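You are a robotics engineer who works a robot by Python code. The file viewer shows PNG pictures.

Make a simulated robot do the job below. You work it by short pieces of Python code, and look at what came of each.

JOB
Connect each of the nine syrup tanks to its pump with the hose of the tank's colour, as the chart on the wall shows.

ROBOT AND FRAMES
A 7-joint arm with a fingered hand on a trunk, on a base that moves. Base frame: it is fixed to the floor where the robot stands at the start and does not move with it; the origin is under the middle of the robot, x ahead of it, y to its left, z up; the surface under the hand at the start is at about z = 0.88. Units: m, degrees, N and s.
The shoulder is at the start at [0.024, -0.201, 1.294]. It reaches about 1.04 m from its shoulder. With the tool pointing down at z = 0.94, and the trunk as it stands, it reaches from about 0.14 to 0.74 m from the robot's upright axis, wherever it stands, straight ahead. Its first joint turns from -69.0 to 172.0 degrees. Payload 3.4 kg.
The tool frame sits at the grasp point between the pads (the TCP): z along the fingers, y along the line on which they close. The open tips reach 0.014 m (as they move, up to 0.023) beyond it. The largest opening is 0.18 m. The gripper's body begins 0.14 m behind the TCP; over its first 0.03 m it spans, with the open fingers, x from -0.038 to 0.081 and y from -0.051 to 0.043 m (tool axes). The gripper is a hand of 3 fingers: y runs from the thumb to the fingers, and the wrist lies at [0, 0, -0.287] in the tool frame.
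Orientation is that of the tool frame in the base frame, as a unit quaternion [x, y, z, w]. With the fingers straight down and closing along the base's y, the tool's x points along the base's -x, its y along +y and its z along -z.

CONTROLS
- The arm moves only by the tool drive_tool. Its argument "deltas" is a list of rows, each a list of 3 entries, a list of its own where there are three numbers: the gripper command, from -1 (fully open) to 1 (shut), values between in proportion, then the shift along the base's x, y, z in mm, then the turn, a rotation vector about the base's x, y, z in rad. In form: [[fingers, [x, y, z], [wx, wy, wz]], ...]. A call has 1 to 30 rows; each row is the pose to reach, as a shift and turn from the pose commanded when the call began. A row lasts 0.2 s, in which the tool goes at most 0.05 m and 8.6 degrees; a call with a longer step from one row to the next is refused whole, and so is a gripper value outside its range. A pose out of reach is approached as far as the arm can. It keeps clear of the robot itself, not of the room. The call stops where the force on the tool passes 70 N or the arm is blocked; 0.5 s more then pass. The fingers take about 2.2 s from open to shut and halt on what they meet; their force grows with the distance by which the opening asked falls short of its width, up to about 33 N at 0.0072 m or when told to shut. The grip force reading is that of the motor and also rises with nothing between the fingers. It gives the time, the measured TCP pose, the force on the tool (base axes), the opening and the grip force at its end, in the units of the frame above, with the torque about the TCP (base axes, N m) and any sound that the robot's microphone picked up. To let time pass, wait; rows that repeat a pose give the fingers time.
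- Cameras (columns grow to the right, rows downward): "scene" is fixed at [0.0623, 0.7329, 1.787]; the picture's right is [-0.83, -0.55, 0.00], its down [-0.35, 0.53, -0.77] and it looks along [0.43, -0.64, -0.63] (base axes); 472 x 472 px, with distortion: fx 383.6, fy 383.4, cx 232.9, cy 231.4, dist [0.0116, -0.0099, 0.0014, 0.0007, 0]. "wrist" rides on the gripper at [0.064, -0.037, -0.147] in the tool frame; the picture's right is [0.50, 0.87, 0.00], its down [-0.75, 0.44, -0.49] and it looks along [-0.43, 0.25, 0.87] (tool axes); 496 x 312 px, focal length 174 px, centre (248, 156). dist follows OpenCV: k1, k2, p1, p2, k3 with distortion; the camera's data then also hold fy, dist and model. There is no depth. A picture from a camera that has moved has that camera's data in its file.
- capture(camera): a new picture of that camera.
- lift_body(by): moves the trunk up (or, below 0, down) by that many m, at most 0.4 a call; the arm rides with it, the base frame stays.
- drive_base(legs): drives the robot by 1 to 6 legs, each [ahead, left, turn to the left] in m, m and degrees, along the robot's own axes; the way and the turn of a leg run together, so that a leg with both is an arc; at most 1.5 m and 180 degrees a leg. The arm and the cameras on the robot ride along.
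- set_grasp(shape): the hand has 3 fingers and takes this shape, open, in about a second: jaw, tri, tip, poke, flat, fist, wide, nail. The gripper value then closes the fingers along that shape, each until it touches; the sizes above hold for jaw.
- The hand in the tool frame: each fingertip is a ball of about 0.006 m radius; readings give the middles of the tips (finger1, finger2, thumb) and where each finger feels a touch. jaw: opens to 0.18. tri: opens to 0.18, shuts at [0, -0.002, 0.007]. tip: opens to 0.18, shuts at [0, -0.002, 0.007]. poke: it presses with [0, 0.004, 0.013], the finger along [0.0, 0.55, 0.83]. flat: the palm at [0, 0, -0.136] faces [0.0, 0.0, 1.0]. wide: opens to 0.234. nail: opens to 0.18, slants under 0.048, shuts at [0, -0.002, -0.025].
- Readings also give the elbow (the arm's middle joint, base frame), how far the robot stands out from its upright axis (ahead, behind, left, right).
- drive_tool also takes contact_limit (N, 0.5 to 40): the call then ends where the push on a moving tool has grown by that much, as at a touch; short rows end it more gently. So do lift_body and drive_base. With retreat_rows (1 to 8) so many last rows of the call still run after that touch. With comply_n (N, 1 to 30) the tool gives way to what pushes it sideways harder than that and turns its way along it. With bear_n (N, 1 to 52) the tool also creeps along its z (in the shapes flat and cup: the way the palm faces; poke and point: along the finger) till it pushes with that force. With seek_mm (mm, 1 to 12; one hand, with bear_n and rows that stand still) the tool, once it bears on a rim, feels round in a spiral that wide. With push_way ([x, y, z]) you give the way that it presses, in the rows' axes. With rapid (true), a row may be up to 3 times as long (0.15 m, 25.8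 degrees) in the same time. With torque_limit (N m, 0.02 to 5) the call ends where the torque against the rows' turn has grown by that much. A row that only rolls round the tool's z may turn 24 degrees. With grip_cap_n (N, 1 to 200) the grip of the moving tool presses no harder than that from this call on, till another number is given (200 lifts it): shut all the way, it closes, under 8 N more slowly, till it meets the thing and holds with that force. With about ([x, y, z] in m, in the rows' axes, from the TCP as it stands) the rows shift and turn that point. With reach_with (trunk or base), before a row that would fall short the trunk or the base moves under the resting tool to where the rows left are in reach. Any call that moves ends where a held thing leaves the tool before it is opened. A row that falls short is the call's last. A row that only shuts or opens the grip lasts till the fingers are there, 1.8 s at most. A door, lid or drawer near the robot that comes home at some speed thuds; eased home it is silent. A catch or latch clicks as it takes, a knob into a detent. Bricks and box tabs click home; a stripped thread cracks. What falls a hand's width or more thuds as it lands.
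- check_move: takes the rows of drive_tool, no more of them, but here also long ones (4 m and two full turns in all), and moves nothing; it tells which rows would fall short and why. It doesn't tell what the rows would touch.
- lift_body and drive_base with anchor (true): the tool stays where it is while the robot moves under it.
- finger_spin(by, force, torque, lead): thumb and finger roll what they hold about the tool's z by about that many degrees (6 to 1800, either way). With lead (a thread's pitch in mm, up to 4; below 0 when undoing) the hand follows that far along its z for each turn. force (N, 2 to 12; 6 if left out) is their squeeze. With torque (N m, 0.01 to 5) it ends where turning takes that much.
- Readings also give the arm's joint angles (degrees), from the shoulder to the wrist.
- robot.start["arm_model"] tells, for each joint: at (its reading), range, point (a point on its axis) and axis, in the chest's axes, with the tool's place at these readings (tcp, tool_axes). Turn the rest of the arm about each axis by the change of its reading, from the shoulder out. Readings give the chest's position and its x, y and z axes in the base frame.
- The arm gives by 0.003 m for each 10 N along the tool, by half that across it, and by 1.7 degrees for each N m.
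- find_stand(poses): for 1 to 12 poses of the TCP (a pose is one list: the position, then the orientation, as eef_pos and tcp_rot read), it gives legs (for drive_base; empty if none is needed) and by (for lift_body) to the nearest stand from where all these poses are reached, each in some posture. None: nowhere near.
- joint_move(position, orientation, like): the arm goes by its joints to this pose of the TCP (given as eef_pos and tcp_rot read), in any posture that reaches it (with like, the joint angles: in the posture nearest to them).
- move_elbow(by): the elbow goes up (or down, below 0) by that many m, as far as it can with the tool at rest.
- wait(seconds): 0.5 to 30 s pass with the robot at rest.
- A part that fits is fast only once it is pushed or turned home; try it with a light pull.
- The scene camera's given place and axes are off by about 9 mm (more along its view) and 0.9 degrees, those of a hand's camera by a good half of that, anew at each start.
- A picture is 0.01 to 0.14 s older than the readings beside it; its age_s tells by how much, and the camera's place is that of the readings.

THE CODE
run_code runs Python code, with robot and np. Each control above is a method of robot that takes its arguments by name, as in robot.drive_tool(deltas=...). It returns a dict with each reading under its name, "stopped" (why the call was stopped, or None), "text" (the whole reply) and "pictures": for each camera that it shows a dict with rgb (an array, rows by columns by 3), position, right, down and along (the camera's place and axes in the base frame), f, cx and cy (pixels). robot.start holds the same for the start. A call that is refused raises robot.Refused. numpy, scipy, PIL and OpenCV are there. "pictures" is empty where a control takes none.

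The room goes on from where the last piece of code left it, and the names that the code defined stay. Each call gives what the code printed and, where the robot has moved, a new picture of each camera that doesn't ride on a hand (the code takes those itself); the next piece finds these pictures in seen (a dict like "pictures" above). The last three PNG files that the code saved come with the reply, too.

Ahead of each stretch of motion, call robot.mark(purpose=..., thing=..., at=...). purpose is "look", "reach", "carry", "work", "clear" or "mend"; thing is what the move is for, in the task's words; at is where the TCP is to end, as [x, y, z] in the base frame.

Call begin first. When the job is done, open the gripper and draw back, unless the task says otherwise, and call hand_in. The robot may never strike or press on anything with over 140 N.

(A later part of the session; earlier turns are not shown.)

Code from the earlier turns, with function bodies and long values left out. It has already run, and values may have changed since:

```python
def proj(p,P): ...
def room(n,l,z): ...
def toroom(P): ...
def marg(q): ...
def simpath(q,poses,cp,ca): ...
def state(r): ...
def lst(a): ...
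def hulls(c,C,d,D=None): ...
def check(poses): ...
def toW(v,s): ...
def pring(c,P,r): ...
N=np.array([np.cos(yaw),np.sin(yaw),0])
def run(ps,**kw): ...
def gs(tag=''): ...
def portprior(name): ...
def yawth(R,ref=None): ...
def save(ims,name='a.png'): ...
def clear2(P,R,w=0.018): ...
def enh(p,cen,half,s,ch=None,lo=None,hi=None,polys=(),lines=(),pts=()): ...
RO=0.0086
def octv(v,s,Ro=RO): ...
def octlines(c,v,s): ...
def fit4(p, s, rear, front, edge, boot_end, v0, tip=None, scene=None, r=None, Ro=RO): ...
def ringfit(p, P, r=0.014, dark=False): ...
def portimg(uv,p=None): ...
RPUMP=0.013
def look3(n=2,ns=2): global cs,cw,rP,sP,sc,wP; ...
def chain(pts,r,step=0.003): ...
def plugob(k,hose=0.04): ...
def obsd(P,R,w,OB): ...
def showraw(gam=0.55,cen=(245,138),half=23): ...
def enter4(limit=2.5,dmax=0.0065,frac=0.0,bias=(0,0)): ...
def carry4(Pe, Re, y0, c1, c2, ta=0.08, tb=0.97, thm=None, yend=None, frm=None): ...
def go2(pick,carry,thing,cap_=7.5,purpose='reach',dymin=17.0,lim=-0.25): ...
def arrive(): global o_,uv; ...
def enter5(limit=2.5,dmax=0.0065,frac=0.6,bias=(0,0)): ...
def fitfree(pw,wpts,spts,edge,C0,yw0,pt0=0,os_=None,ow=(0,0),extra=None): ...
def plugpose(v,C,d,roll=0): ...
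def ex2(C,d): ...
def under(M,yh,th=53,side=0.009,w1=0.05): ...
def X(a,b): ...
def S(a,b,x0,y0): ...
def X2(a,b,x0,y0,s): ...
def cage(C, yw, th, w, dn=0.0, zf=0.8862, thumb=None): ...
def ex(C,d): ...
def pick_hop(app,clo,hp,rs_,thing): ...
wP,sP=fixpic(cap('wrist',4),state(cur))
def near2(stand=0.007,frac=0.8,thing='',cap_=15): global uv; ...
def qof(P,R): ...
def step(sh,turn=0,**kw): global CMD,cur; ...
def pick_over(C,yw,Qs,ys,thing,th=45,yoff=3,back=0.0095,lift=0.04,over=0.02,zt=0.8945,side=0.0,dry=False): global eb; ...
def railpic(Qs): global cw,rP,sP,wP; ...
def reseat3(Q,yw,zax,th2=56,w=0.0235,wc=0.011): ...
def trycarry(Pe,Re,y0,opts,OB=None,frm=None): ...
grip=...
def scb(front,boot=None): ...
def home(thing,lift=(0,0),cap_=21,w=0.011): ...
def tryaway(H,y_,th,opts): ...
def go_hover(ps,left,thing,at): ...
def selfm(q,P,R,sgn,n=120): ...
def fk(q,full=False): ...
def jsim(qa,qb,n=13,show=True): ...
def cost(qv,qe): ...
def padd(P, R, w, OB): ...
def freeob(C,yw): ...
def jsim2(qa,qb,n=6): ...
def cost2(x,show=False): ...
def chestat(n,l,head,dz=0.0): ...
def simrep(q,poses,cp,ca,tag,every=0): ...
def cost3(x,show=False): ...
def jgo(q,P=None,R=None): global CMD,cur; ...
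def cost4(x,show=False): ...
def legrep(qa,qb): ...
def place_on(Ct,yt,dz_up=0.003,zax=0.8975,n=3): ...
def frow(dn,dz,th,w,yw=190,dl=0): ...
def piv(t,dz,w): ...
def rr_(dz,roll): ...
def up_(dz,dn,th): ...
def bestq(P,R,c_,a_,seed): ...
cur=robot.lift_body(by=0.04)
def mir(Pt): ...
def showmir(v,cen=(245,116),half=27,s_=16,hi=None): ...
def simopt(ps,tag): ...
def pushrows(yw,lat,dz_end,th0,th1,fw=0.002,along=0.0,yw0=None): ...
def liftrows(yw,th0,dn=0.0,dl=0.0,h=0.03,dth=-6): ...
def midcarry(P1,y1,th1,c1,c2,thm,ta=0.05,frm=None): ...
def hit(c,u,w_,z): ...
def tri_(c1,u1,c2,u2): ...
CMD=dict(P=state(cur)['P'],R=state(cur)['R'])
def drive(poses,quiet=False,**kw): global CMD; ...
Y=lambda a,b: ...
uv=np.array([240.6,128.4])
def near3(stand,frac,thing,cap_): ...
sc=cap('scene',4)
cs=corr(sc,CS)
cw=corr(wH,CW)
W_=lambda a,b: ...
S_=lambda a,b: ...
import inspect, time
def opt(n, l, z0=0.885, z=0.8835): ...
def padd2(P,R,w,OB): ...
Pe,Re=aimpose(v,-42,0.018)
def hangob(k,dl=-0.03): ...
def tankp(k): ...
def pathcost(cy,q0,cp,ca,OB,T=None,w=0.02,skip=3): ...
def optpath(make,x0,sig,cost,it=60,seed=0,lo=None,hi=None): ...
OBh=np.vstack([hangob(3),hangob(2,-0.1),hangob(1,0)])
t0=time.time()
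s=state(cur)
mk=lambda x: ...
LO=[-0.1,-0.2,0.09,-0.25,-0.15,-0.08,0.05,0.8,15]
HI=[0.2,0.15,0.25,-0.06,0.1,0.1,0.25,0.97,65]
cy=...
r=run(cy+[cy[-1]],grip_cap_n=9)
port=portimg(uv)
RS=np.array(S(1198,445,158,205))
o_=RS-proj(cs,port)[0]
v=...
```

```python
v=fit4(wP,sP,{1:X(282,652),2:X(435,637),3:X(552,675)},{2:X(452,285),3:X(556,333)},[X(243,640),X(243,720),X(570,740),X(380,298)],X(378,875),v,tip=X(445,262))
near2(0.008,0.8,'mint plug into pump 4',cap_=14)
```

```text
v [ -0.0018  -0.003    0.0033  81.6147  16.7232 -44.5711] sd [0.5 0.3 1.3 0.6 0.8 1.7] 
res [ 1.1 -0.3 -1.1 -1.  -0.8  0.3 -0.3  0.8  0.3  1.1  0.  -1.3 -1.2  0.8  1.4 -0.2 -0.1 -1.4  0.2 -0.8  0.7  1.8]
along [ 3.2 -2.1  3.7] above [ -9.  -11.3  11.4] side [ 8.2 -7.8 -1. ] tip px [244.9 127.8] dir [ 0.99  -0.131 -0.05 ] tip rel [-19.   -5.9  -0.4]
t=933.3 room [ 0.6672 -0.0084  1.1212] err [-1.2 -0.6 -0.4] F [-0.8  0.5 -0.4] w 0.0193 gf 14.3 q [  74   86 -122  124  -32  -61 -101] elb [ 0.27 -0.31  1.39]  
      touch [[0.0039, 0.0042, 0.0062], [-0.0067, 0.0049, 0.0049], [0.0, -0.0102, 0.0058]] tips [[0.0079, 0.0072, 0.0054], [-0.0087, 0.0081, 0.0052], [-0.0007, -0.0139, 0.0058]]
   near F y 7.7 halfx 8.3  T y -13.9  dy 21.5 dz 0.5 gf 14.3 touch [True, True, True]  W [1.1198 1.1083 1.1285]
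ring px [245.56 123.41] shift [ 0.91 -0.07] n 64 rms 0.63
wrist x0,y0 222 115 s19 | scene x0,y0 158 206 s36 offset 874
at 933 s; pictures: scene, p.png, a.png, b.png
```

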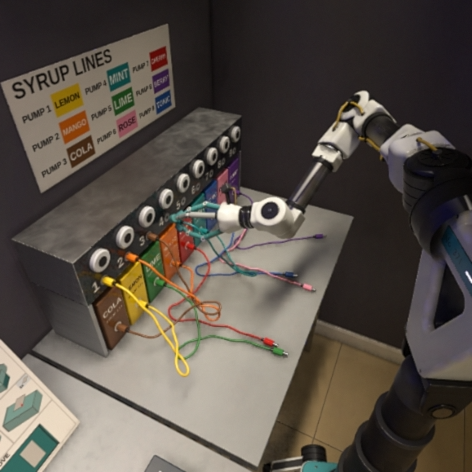

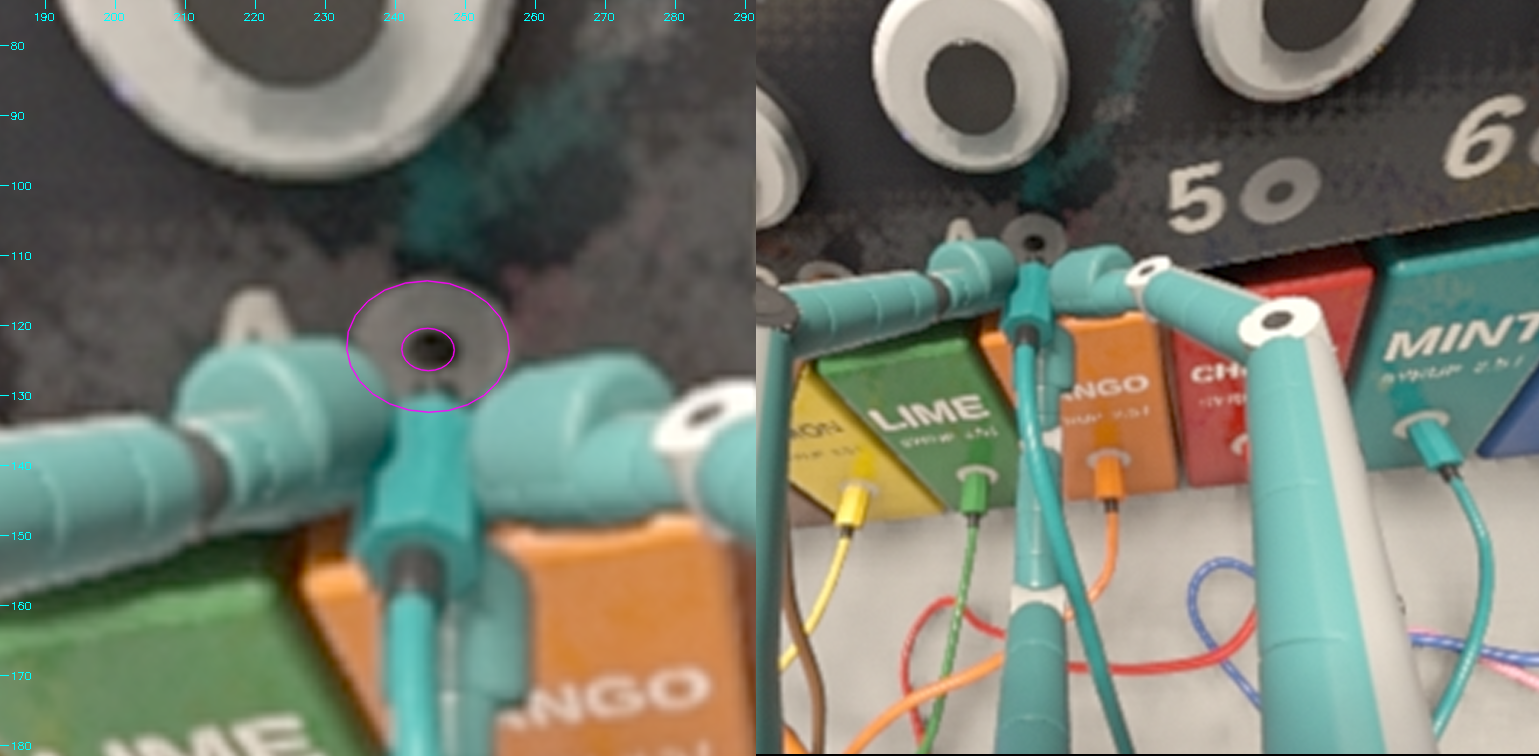

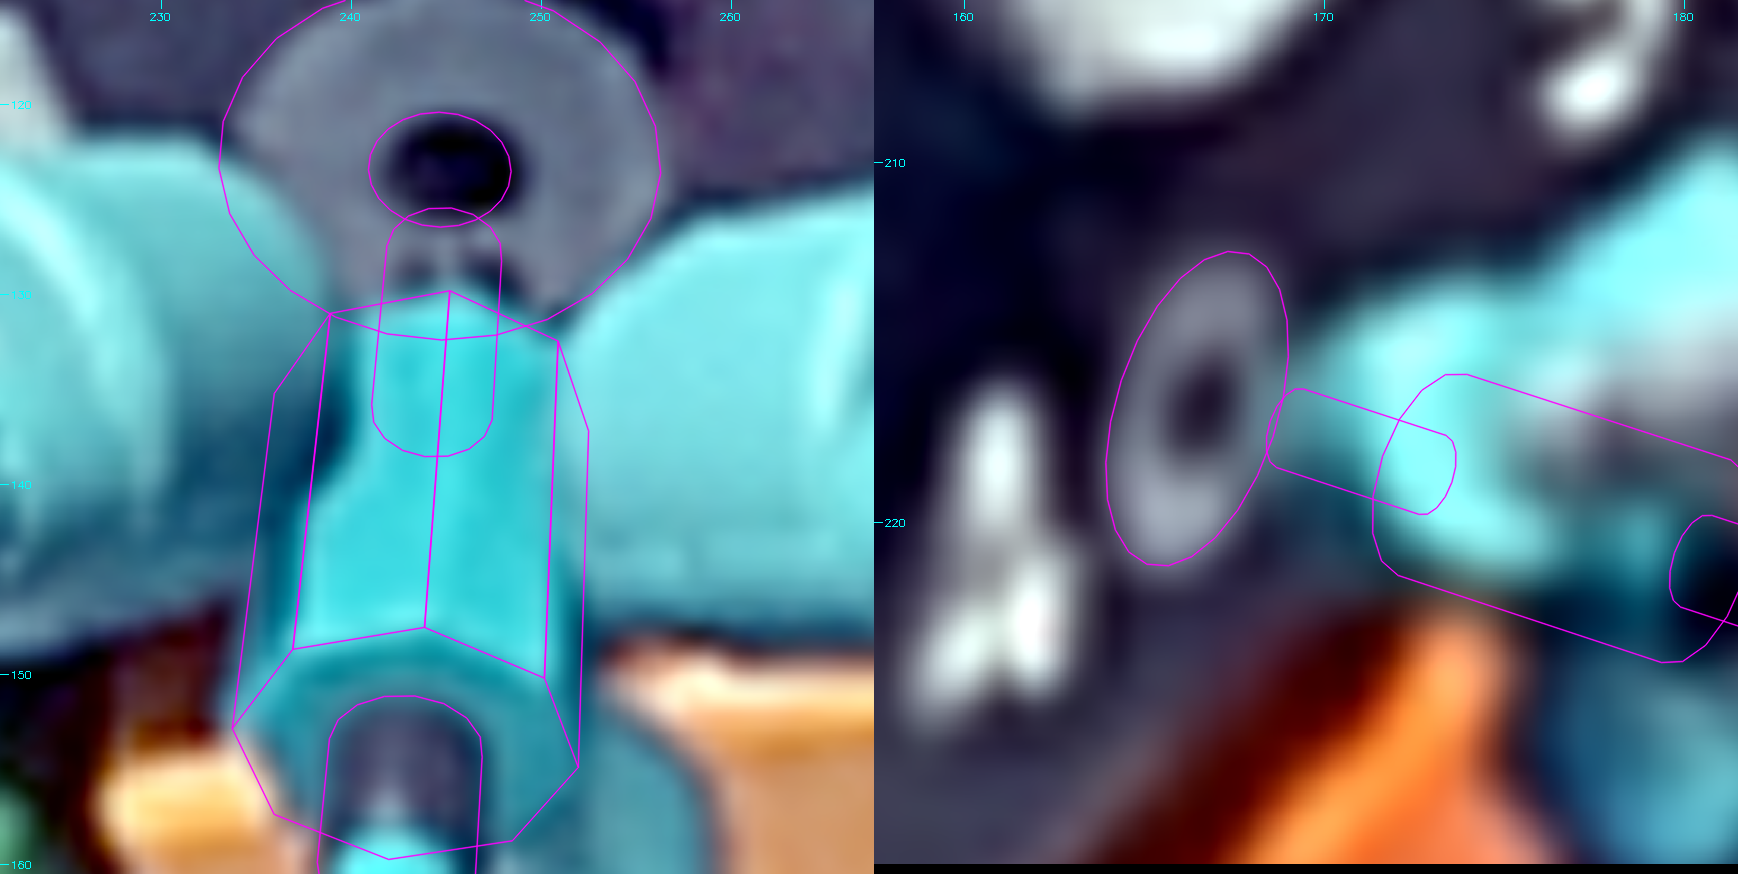

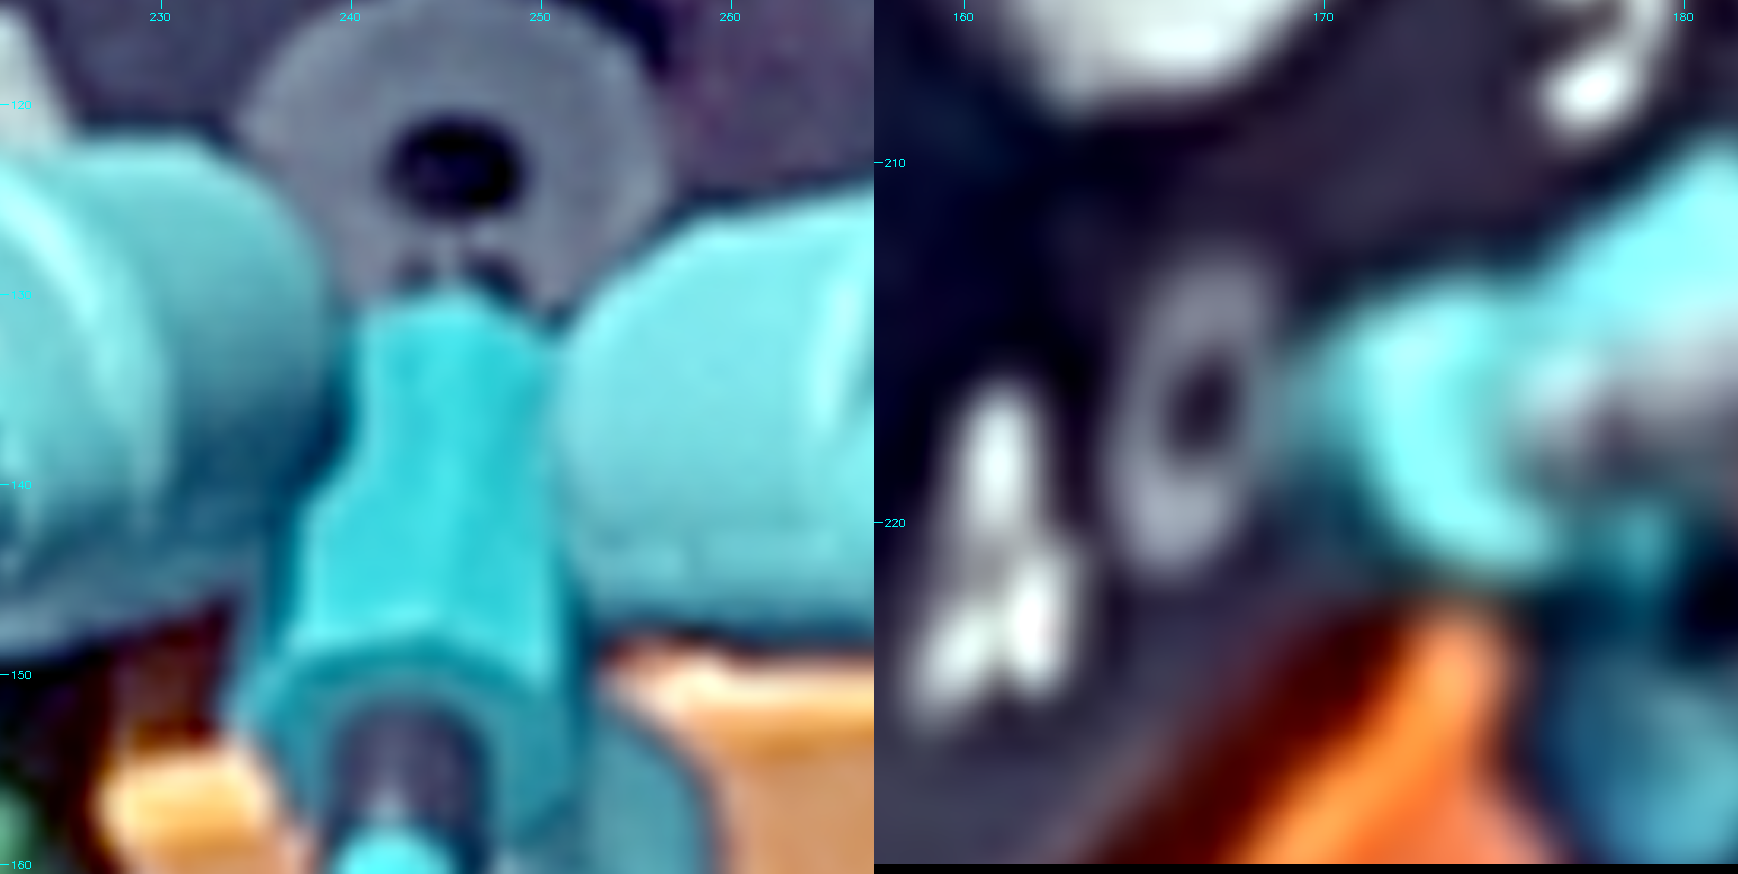

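```python
port=portimg(uv);print(toroom(port))
v=fit4(wP,sP,{1:X(298,658),2:X(440,640),3:X(556,680)},{2:X(458,288),3:X(560,335)},[X(232,690),X(248,600),X(588,620),X(580,760),X(385,305)],X(392,880),v,tip=X(457,277))
robot.mark(purpose='work',thing='mint plug into pump 4',at=lst(CMD['P']+0.022*N))
dep=enter4(frac=0.5)
look3(1,2)
```

```text
[ 0.7048 -0.0058  1.1201]
v [ -0.0016  -0.0028   0.0024  82.5212  16.0316 -44.5451] sd [0.5 0.3 1.3 0.6 0.7 1.6] 
res [-0.2 -0.8 -1.2 -1.1 -0.8  0.2 -0.2  1.2  0.7  1.9  1.1  0.6 -0.  -0.4  0.7  0.5 -0.3 -0.8 -2.  -0.4 -1.3  0.6  1.8]
along [ 3.9 -1.   4.6] above [-10.3 -11.2  10.6] side [ 7.5 -8.3 -1.6] tip px [245.3 128.4] dir [ 0.999 -0.028 -0.025] tip rel [-9.1  0.   0.4]
t=934.8 room [ 0.6764 -0.0089  1.1214] err [ 0.  -0.9  0. ] F [-1.3  0.9  0.6] w 0.0194 gf 13.3 q [  74   86 -122  123  -33  -59 -100] elb [ 0.27 -0.31  1.39] STOP stopped in row 5: the force on the tool changed by as much as was asked; th 
      touch [[0.0042, 0.0035, 0.0051], [-0.007, 0.006, 0.0043], [0.0, -0.0106, 0.0063]] tips [[0.0079, 0.0072, 0.0054], [-0.0088, 0.0084, 0.0062], [-0.0004, -0.0127, 0.0061]]
in [-0.2 -0.1  1.1]
   entered F y 7.8 halfx 8.4  T y -12.7  dy 20.5 dz 0.3 gf 13.3 touch [True, True, True]  W [1.1201 1.1079 1.128 ]
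at 936 s; pictures: scene, p.png, a.png
```

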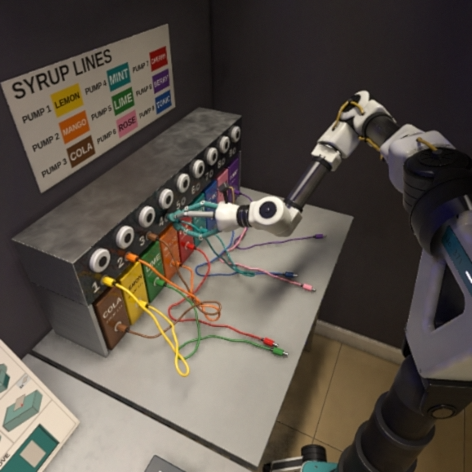

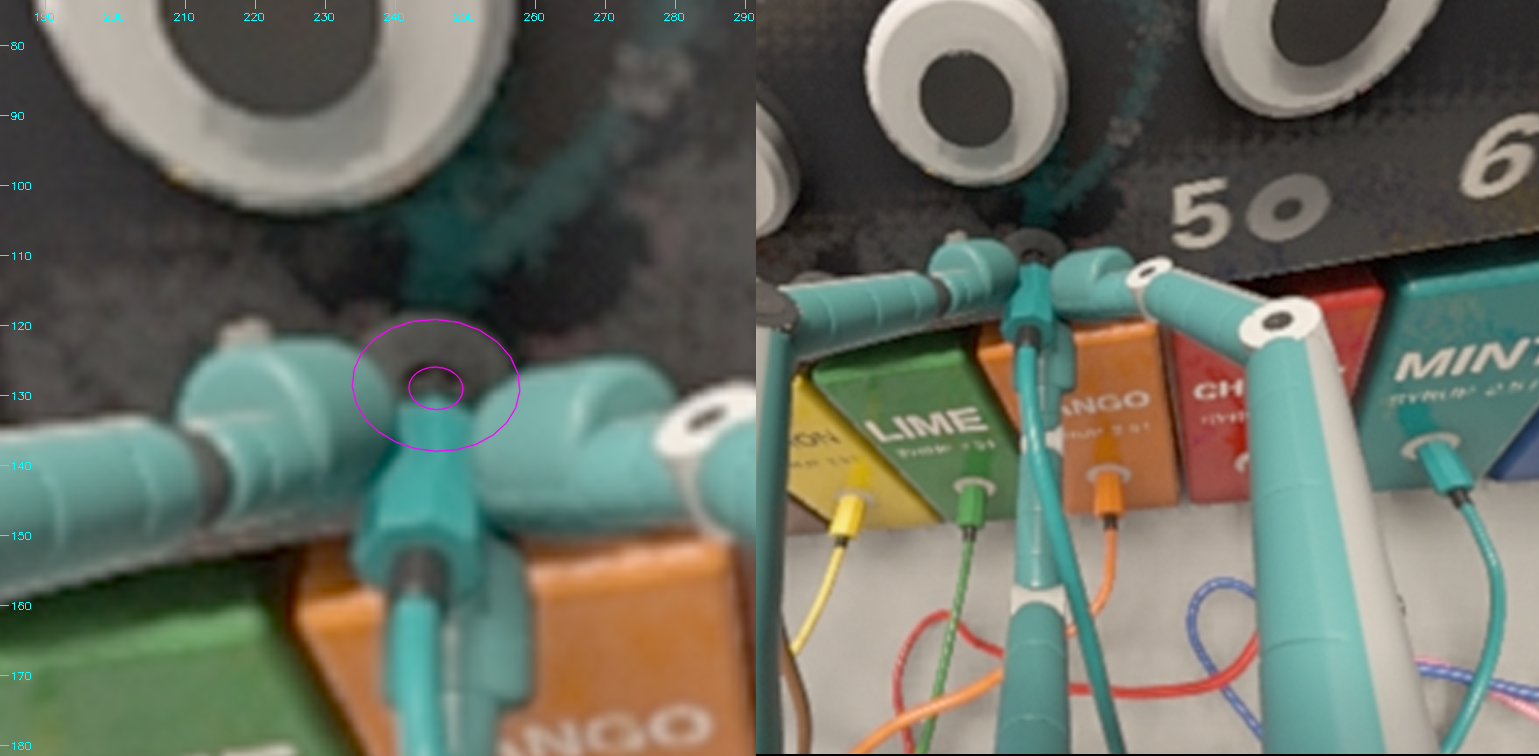

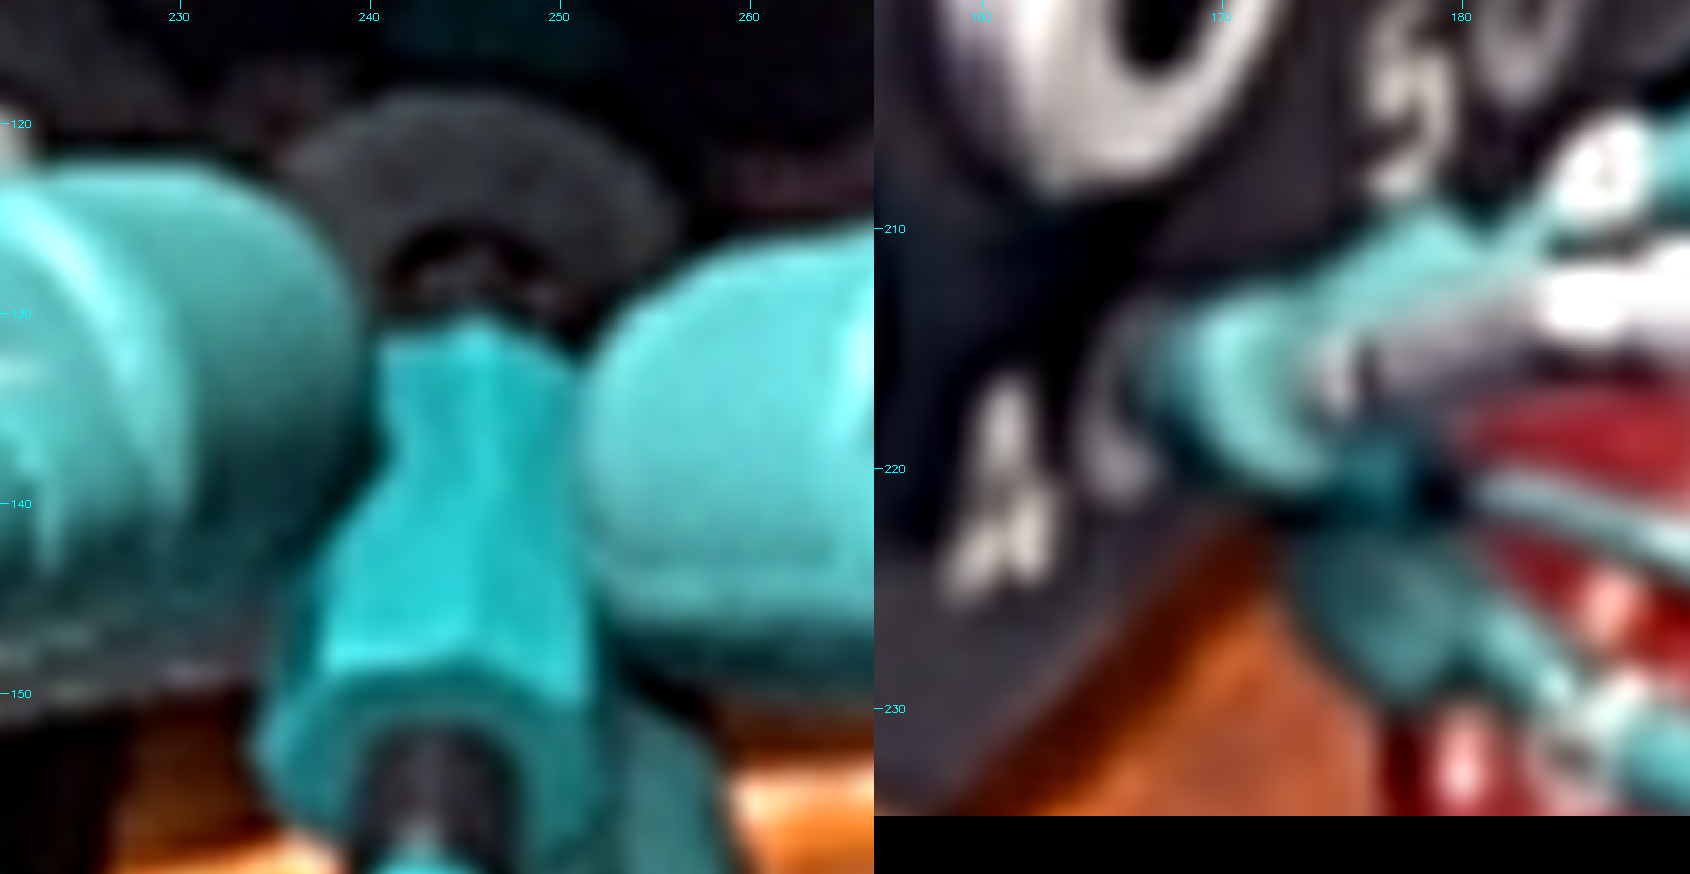

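```python
print(cur['text'][:400])
look3(10,6)
uv=ringfit(wP,port,RPUMP,dark=True)
v0_=v.copy()
C_,d_=toW(v,sP)
q=dict(wP);q['rgb']=255*(wP['rgb']/255)**0.6
kw=dict(lo=np.array([60,60,60]),hi=np.array([135,135,135]))
pp=portimg(uv) if uv is not None else port
save([enh(q,(246,128),14,32,polys=[pring(cw,pp,0.0042),pring(cw,pp,RPUMP),hulls(cw,C_,d_)[1]],lines=octlines(cw,v,sP),**kw),enh(q,(246,128),14,32,**kw)],'b.png')
showmir(v,cen=(246,122),half=28,s_=16)
print(toroom(pp))
```

```text
time: 934.8
eef_pos: [0.6699, 0.0941, 1.1214]
tcp_rot: [0.775, -0.218, 0.512, -0.298]
ft_force: [-1.4, 0.7, 0.6]
moment: [0.01, 0.0, 0.01]
gripper_width: 0.0194
grip_force: 13.3
shape: tri
fingertips: [[0.0079, 0.0072, 0.0054], [-0.0088, 0.0084, 0.0062], [-0.0004, -0.0127, 0.0061]]
touch: [[0.0042, 0.0035, 0.0051], [-0.007, 0.006, 0.0043], [0.0, -0.0106, 0.0063]]
joint angles: [73.9, 85.8, -121.6,
[ 0.7048 -0.0058  1.1201]
at 940 s; pictures: p.png, b.png, a.png
```

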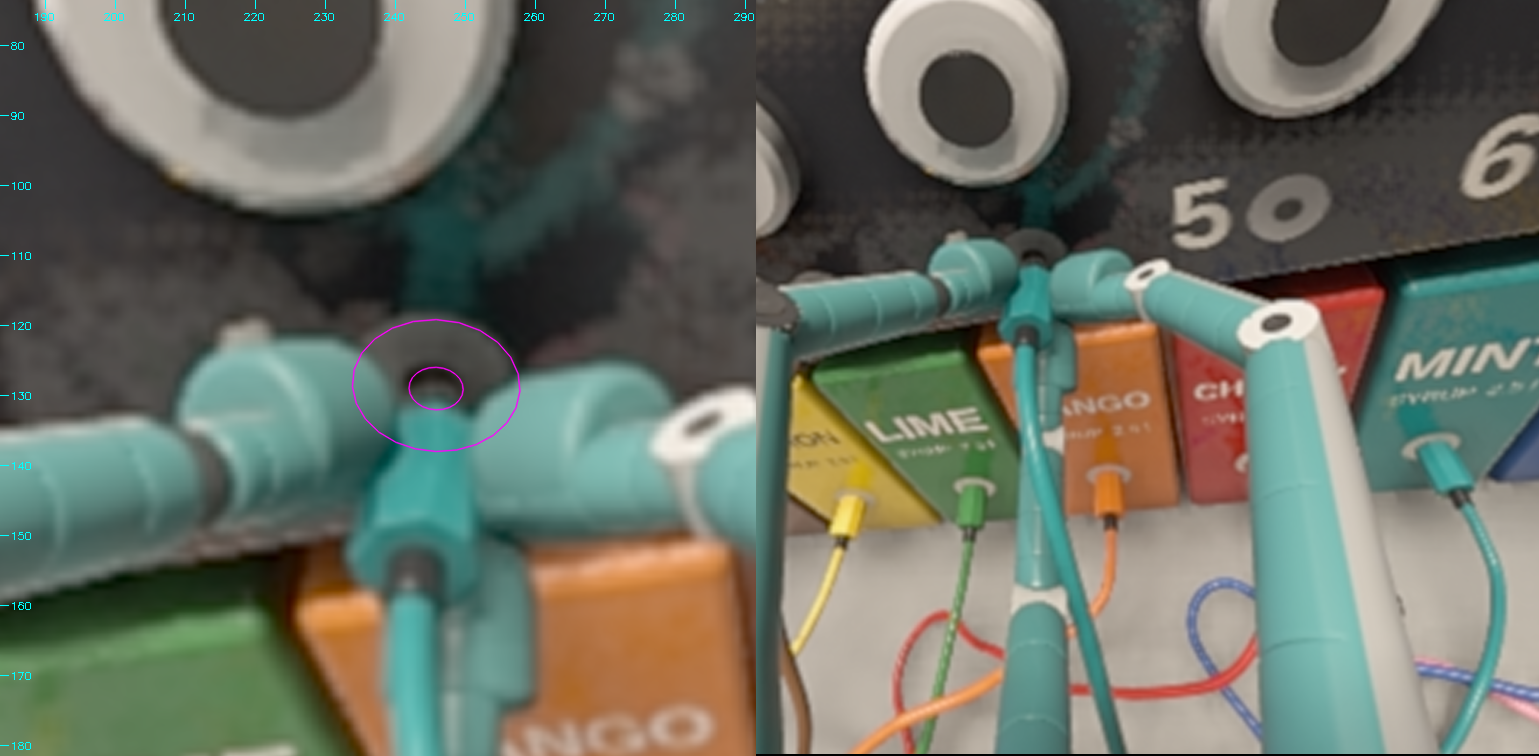

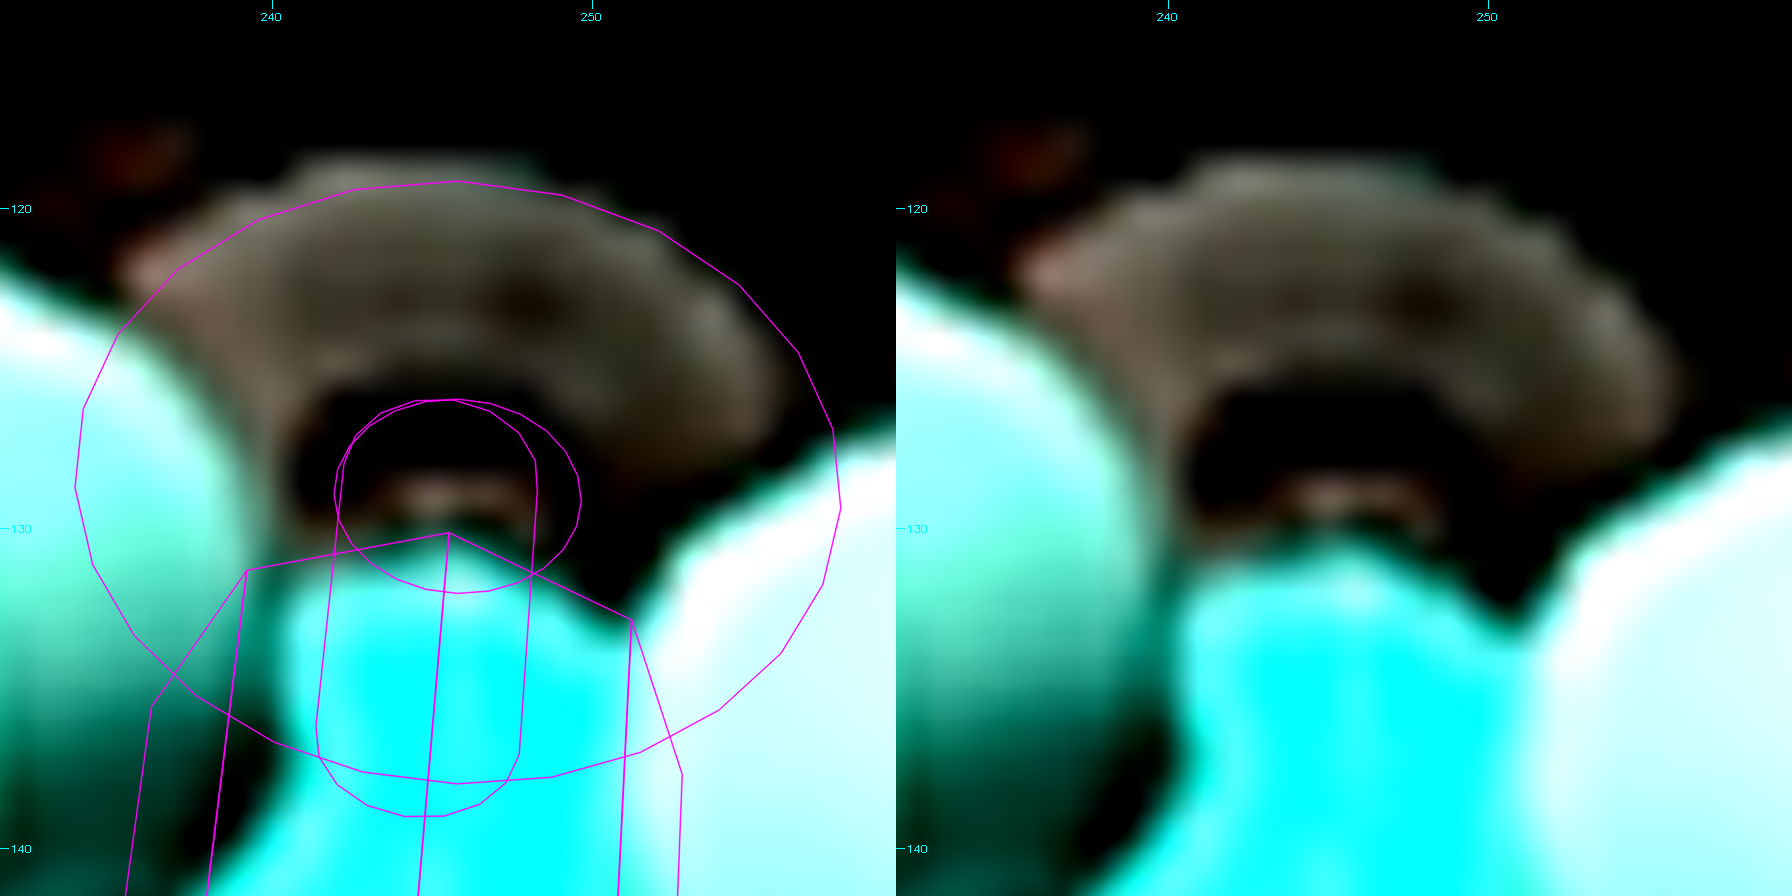

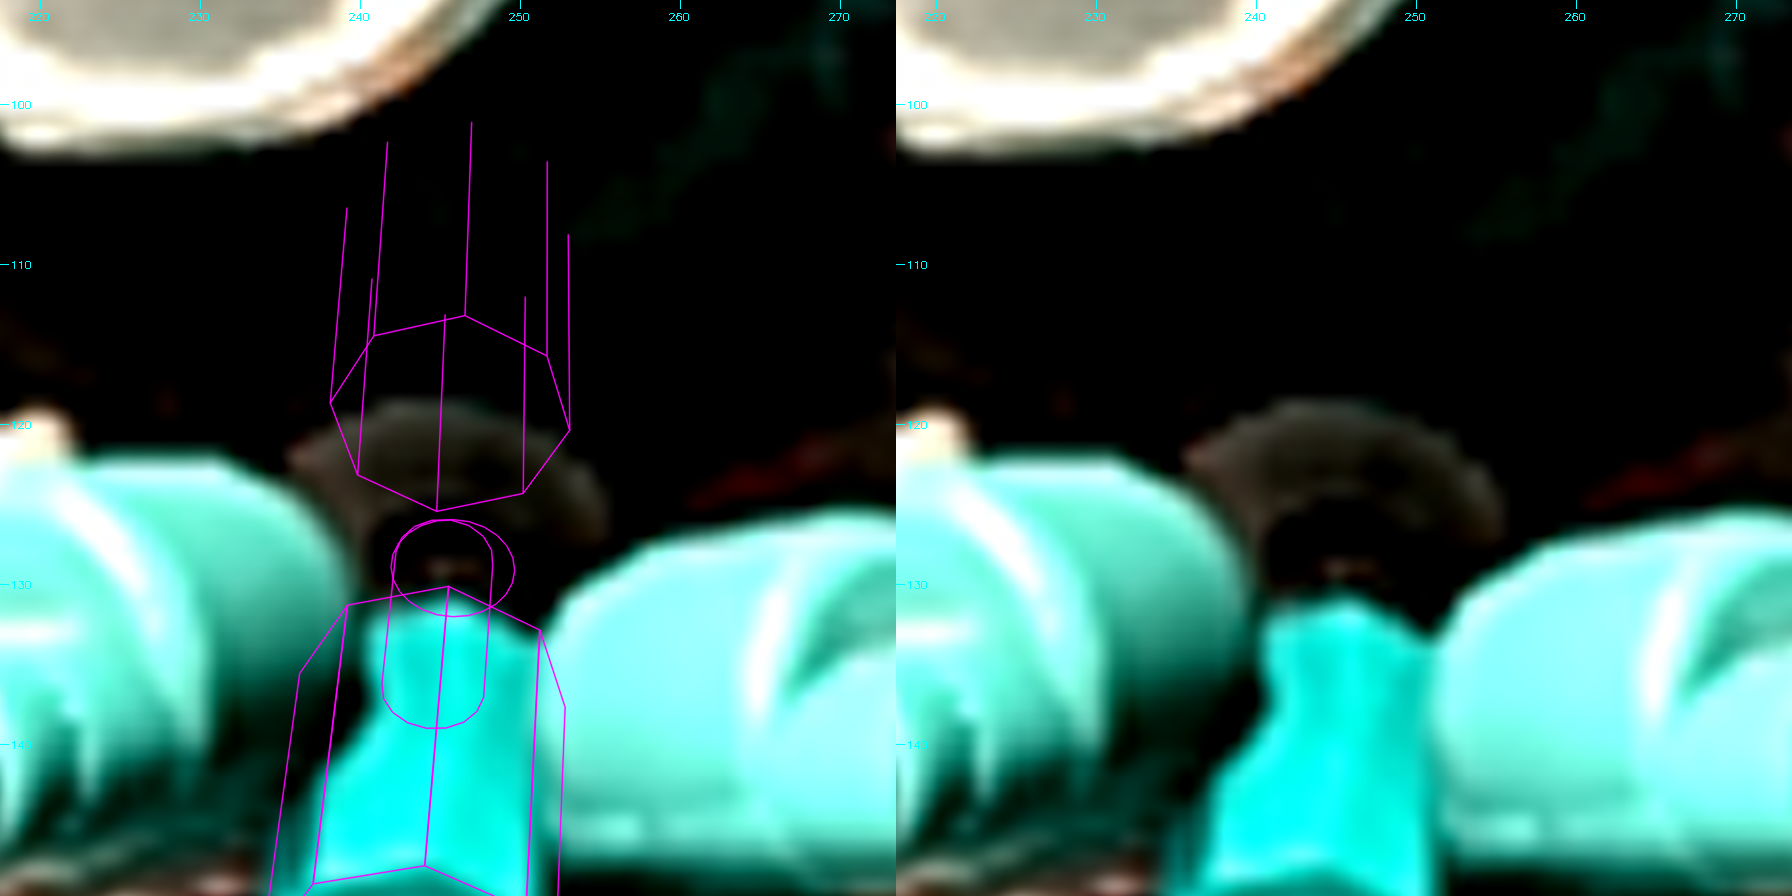

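```python
dP=portimg((245.0,128.4))-portimg((245.7,130.0));print(toroom(dP)*1e3)
P0=CMD['P'].copy();R0=CMD['R'];s0=state(cur)
ps=[(P0-0.0015*N+0.3*dP,R0,grip),(P0-0.0015*N+dP,R0,grip),(P0+dP,R0,grip),(P0+dP+0.0025*N,R0,grip),(P0+dP+0.005*N,R0,grip),(P0+dP+0.007*N,R0,grip)]
r=drive(ps,contact_limit=2.5,grip_cap_n=11);gs('entered');print('went',toroom(state(cur)['P']-s0['P'])*1e3)
look3(2,1)
```

```text
[0.     0.1665 2.3133]
t=944.2 room [ 0.6773 -0.008   1.1232] err [-0.7  0.2 -0.1] F [-0.1 -0.3  0.3] w 0.019 gf 11.2 q [  74   86 -121  123  -33  -59 -101] elb [ 0.27 -0.31  1.39] STOP stopped in row 6: the force on the tool changed by as much as was asked; th 
      touch [[0.0027, 0.0038, 0.0051], [-0.0066, 0.006, 0.0047], [0.0, -0.0097, 0.0063]] tips [[0.0056, 0.0066, 0.0049], [-0.0089, 0.0094, 0.0059], [0.0002, -0.0147, 0.0056]]
   entered F y 8.0 halfx 7.2  T y -14.7  dy 22.7 dz 0.2 gf 11.2 touch [True, True, True]  W [1.1209 1.1091 1.1317]
went [0.844  0.8819 1.8   ]
at 945 s; pictures: scene, p.png, a.png
```

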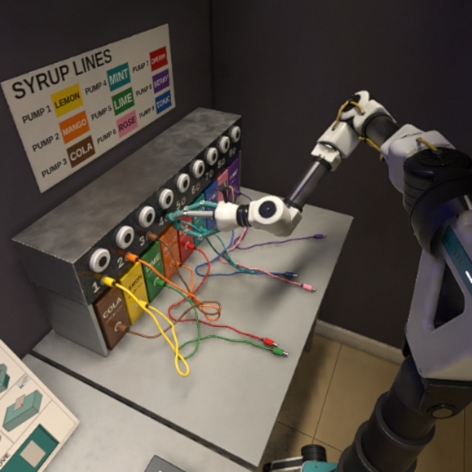

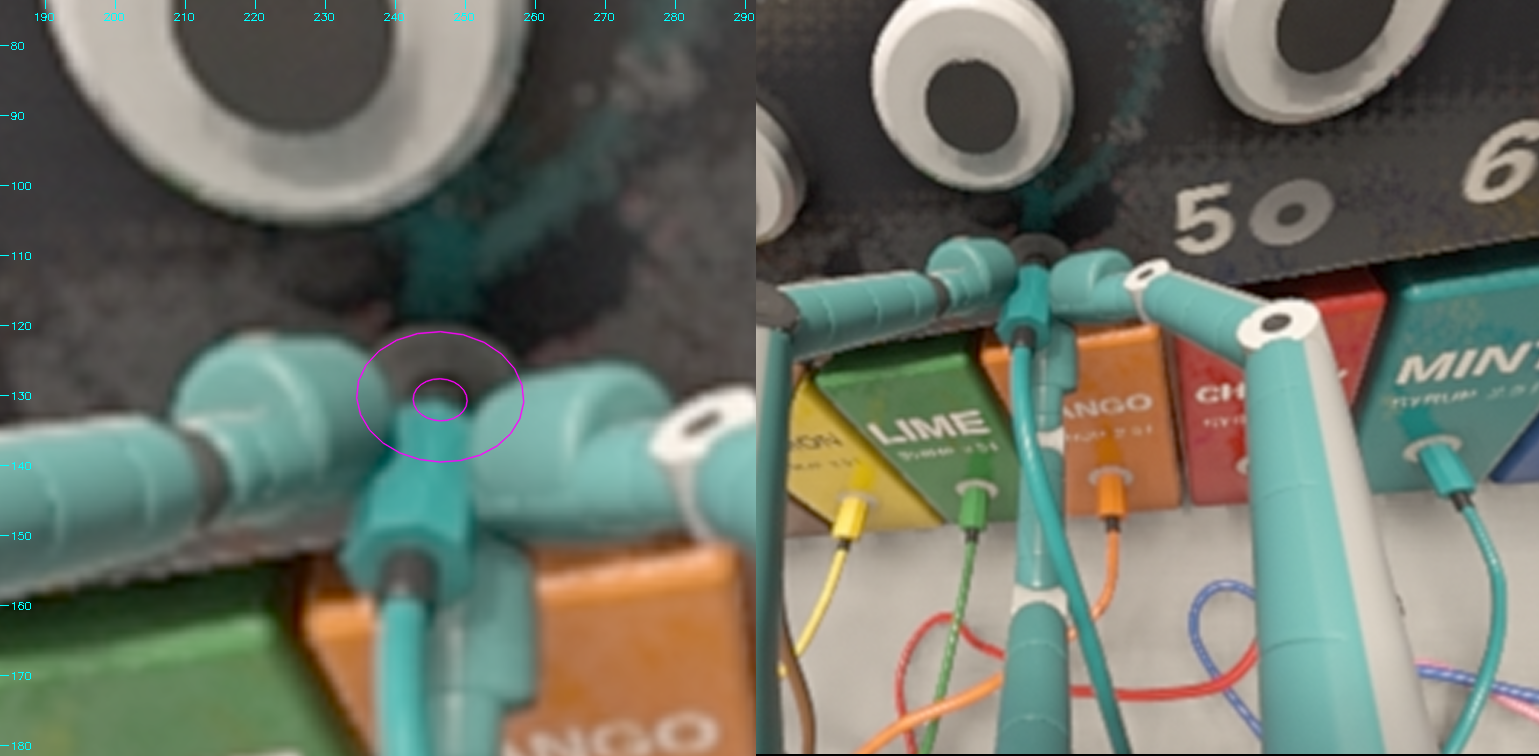

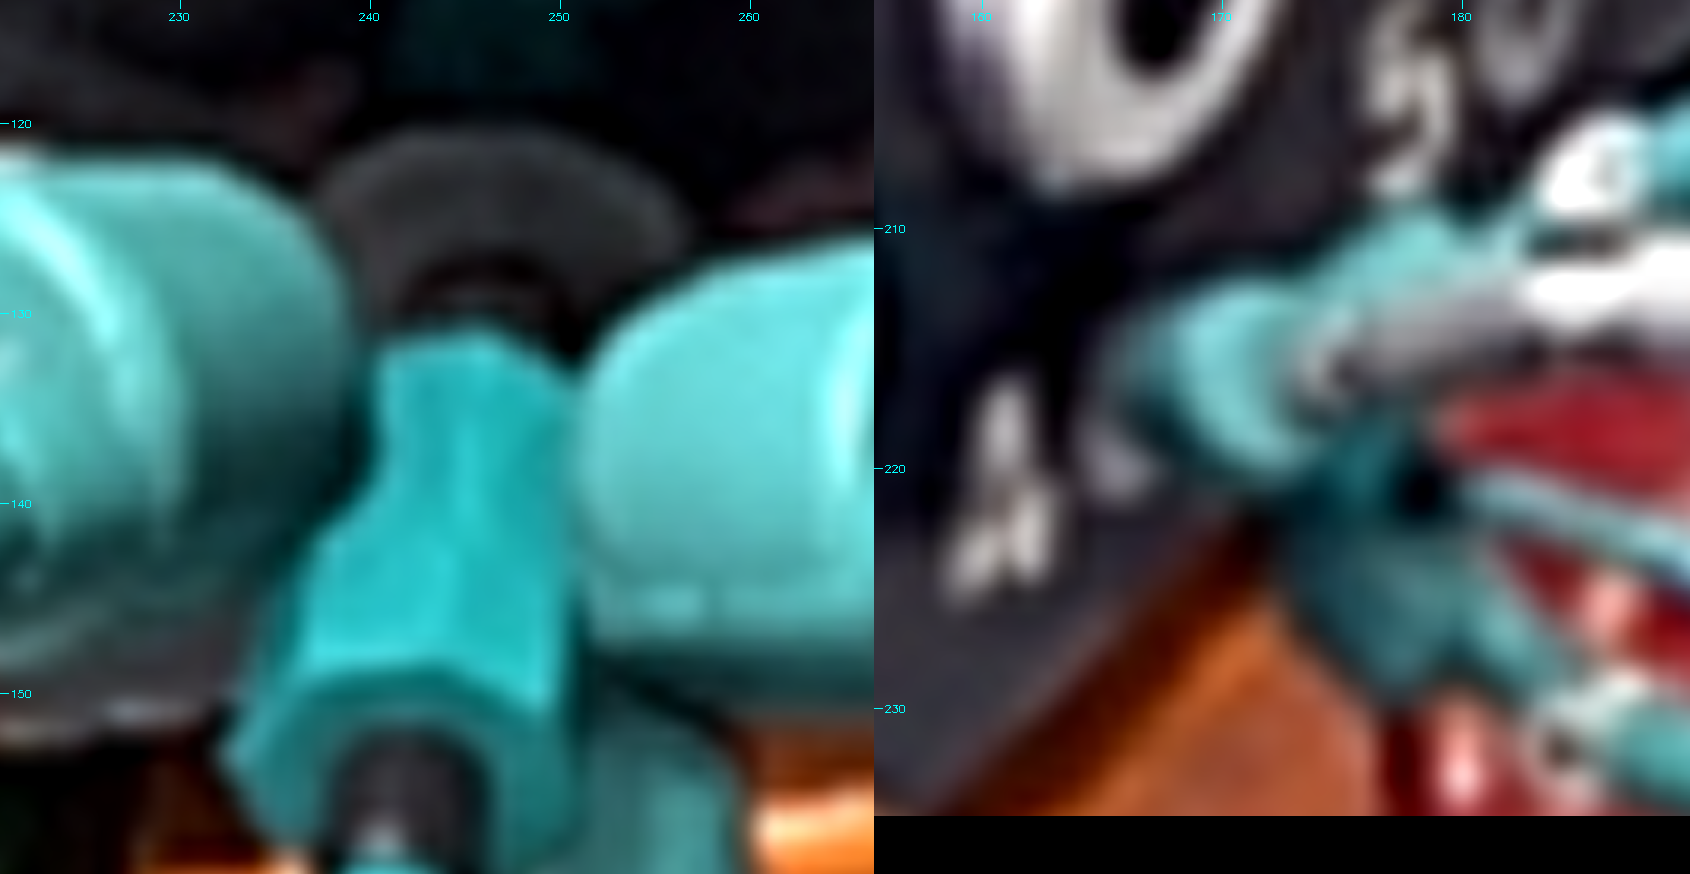

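```python
def X2(a,b): return (221+a/19-0.5,114+b/19-0.5)
v=fit4(wP,sP,{0:X2(222,752),1:X2(300,672),2:X2(452,665),3:X2(550,705)},{2:X2(478,332),3:X2(575,378)},[X2(250,660),X2(580,760),X2(578,640),X2(400,342)],X2(378,915),v,tip=X2(485,328))
q=dict(wP);q['rgb']=255*(wP['rgb']/255)**0.7
C,d,Vr,Vf=octv(v,sP,RO);a_,b_=proj(cw,mir(Vr)),proj(cw,mir(Vf));ln=[(a_[i],b_[i]) for i in range(8)]+[(b_[i],b_[(i+1)%8]) for i in range(8)]
kw=dict(lo=np.array([25,25,25]),hi=np.array([105,105,105]))
save([enh(q,(246,132),32,14,lines=ln+octlines(cw,v,sP),polys=[pring(cw,port,0.0042)]+hulls(cw,C,d)[1:2],**kw),enh(q,(246,132),32,14,**kw)])
q['rgb']=255*(wP['rgb']/255)**0.55
cc=proj(cs,port-0.016*N)[0]
save([enh(q,(245,142),23,19,lines=octlines(cw,v,sP),polys=hulls(cw,C,d)[1:]),enh(sc,cc,14,31,polys=[h+o_ for h in hulls(cs,C,d)]+[pring(cs,port,RPUMP)+o_])],'b.png');print(cc-14)
```

```text
v [ -0.003   -0.0028   0.003   85.5741  15.1713 -42.7006] sd [0.5 0.3 1.3 0.6 0.7 1.6] 
res [ 1.1 -0.3 -0.3 -0.3 -2.3 -1.2 -0.3  0.8 -0.2  0.8  0.9  2.4  0.1 -0.1 -1.9  0.9  0.7 -1.3 -1.5 -2.2 -0.3 -0.6  0.6  2. ]
along [3.1 0.1 3.9] above [ -9.6 -12.4  11.6] side [ 6.8 -7.4  1. ] tip px [245.5 130. ] dir [ 0.997 -0.038 -0.062] tip rel [0.9 0.9 0.4]
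[157.8952 204.4023]
at 945 s; pictures: a.png, b.png
```

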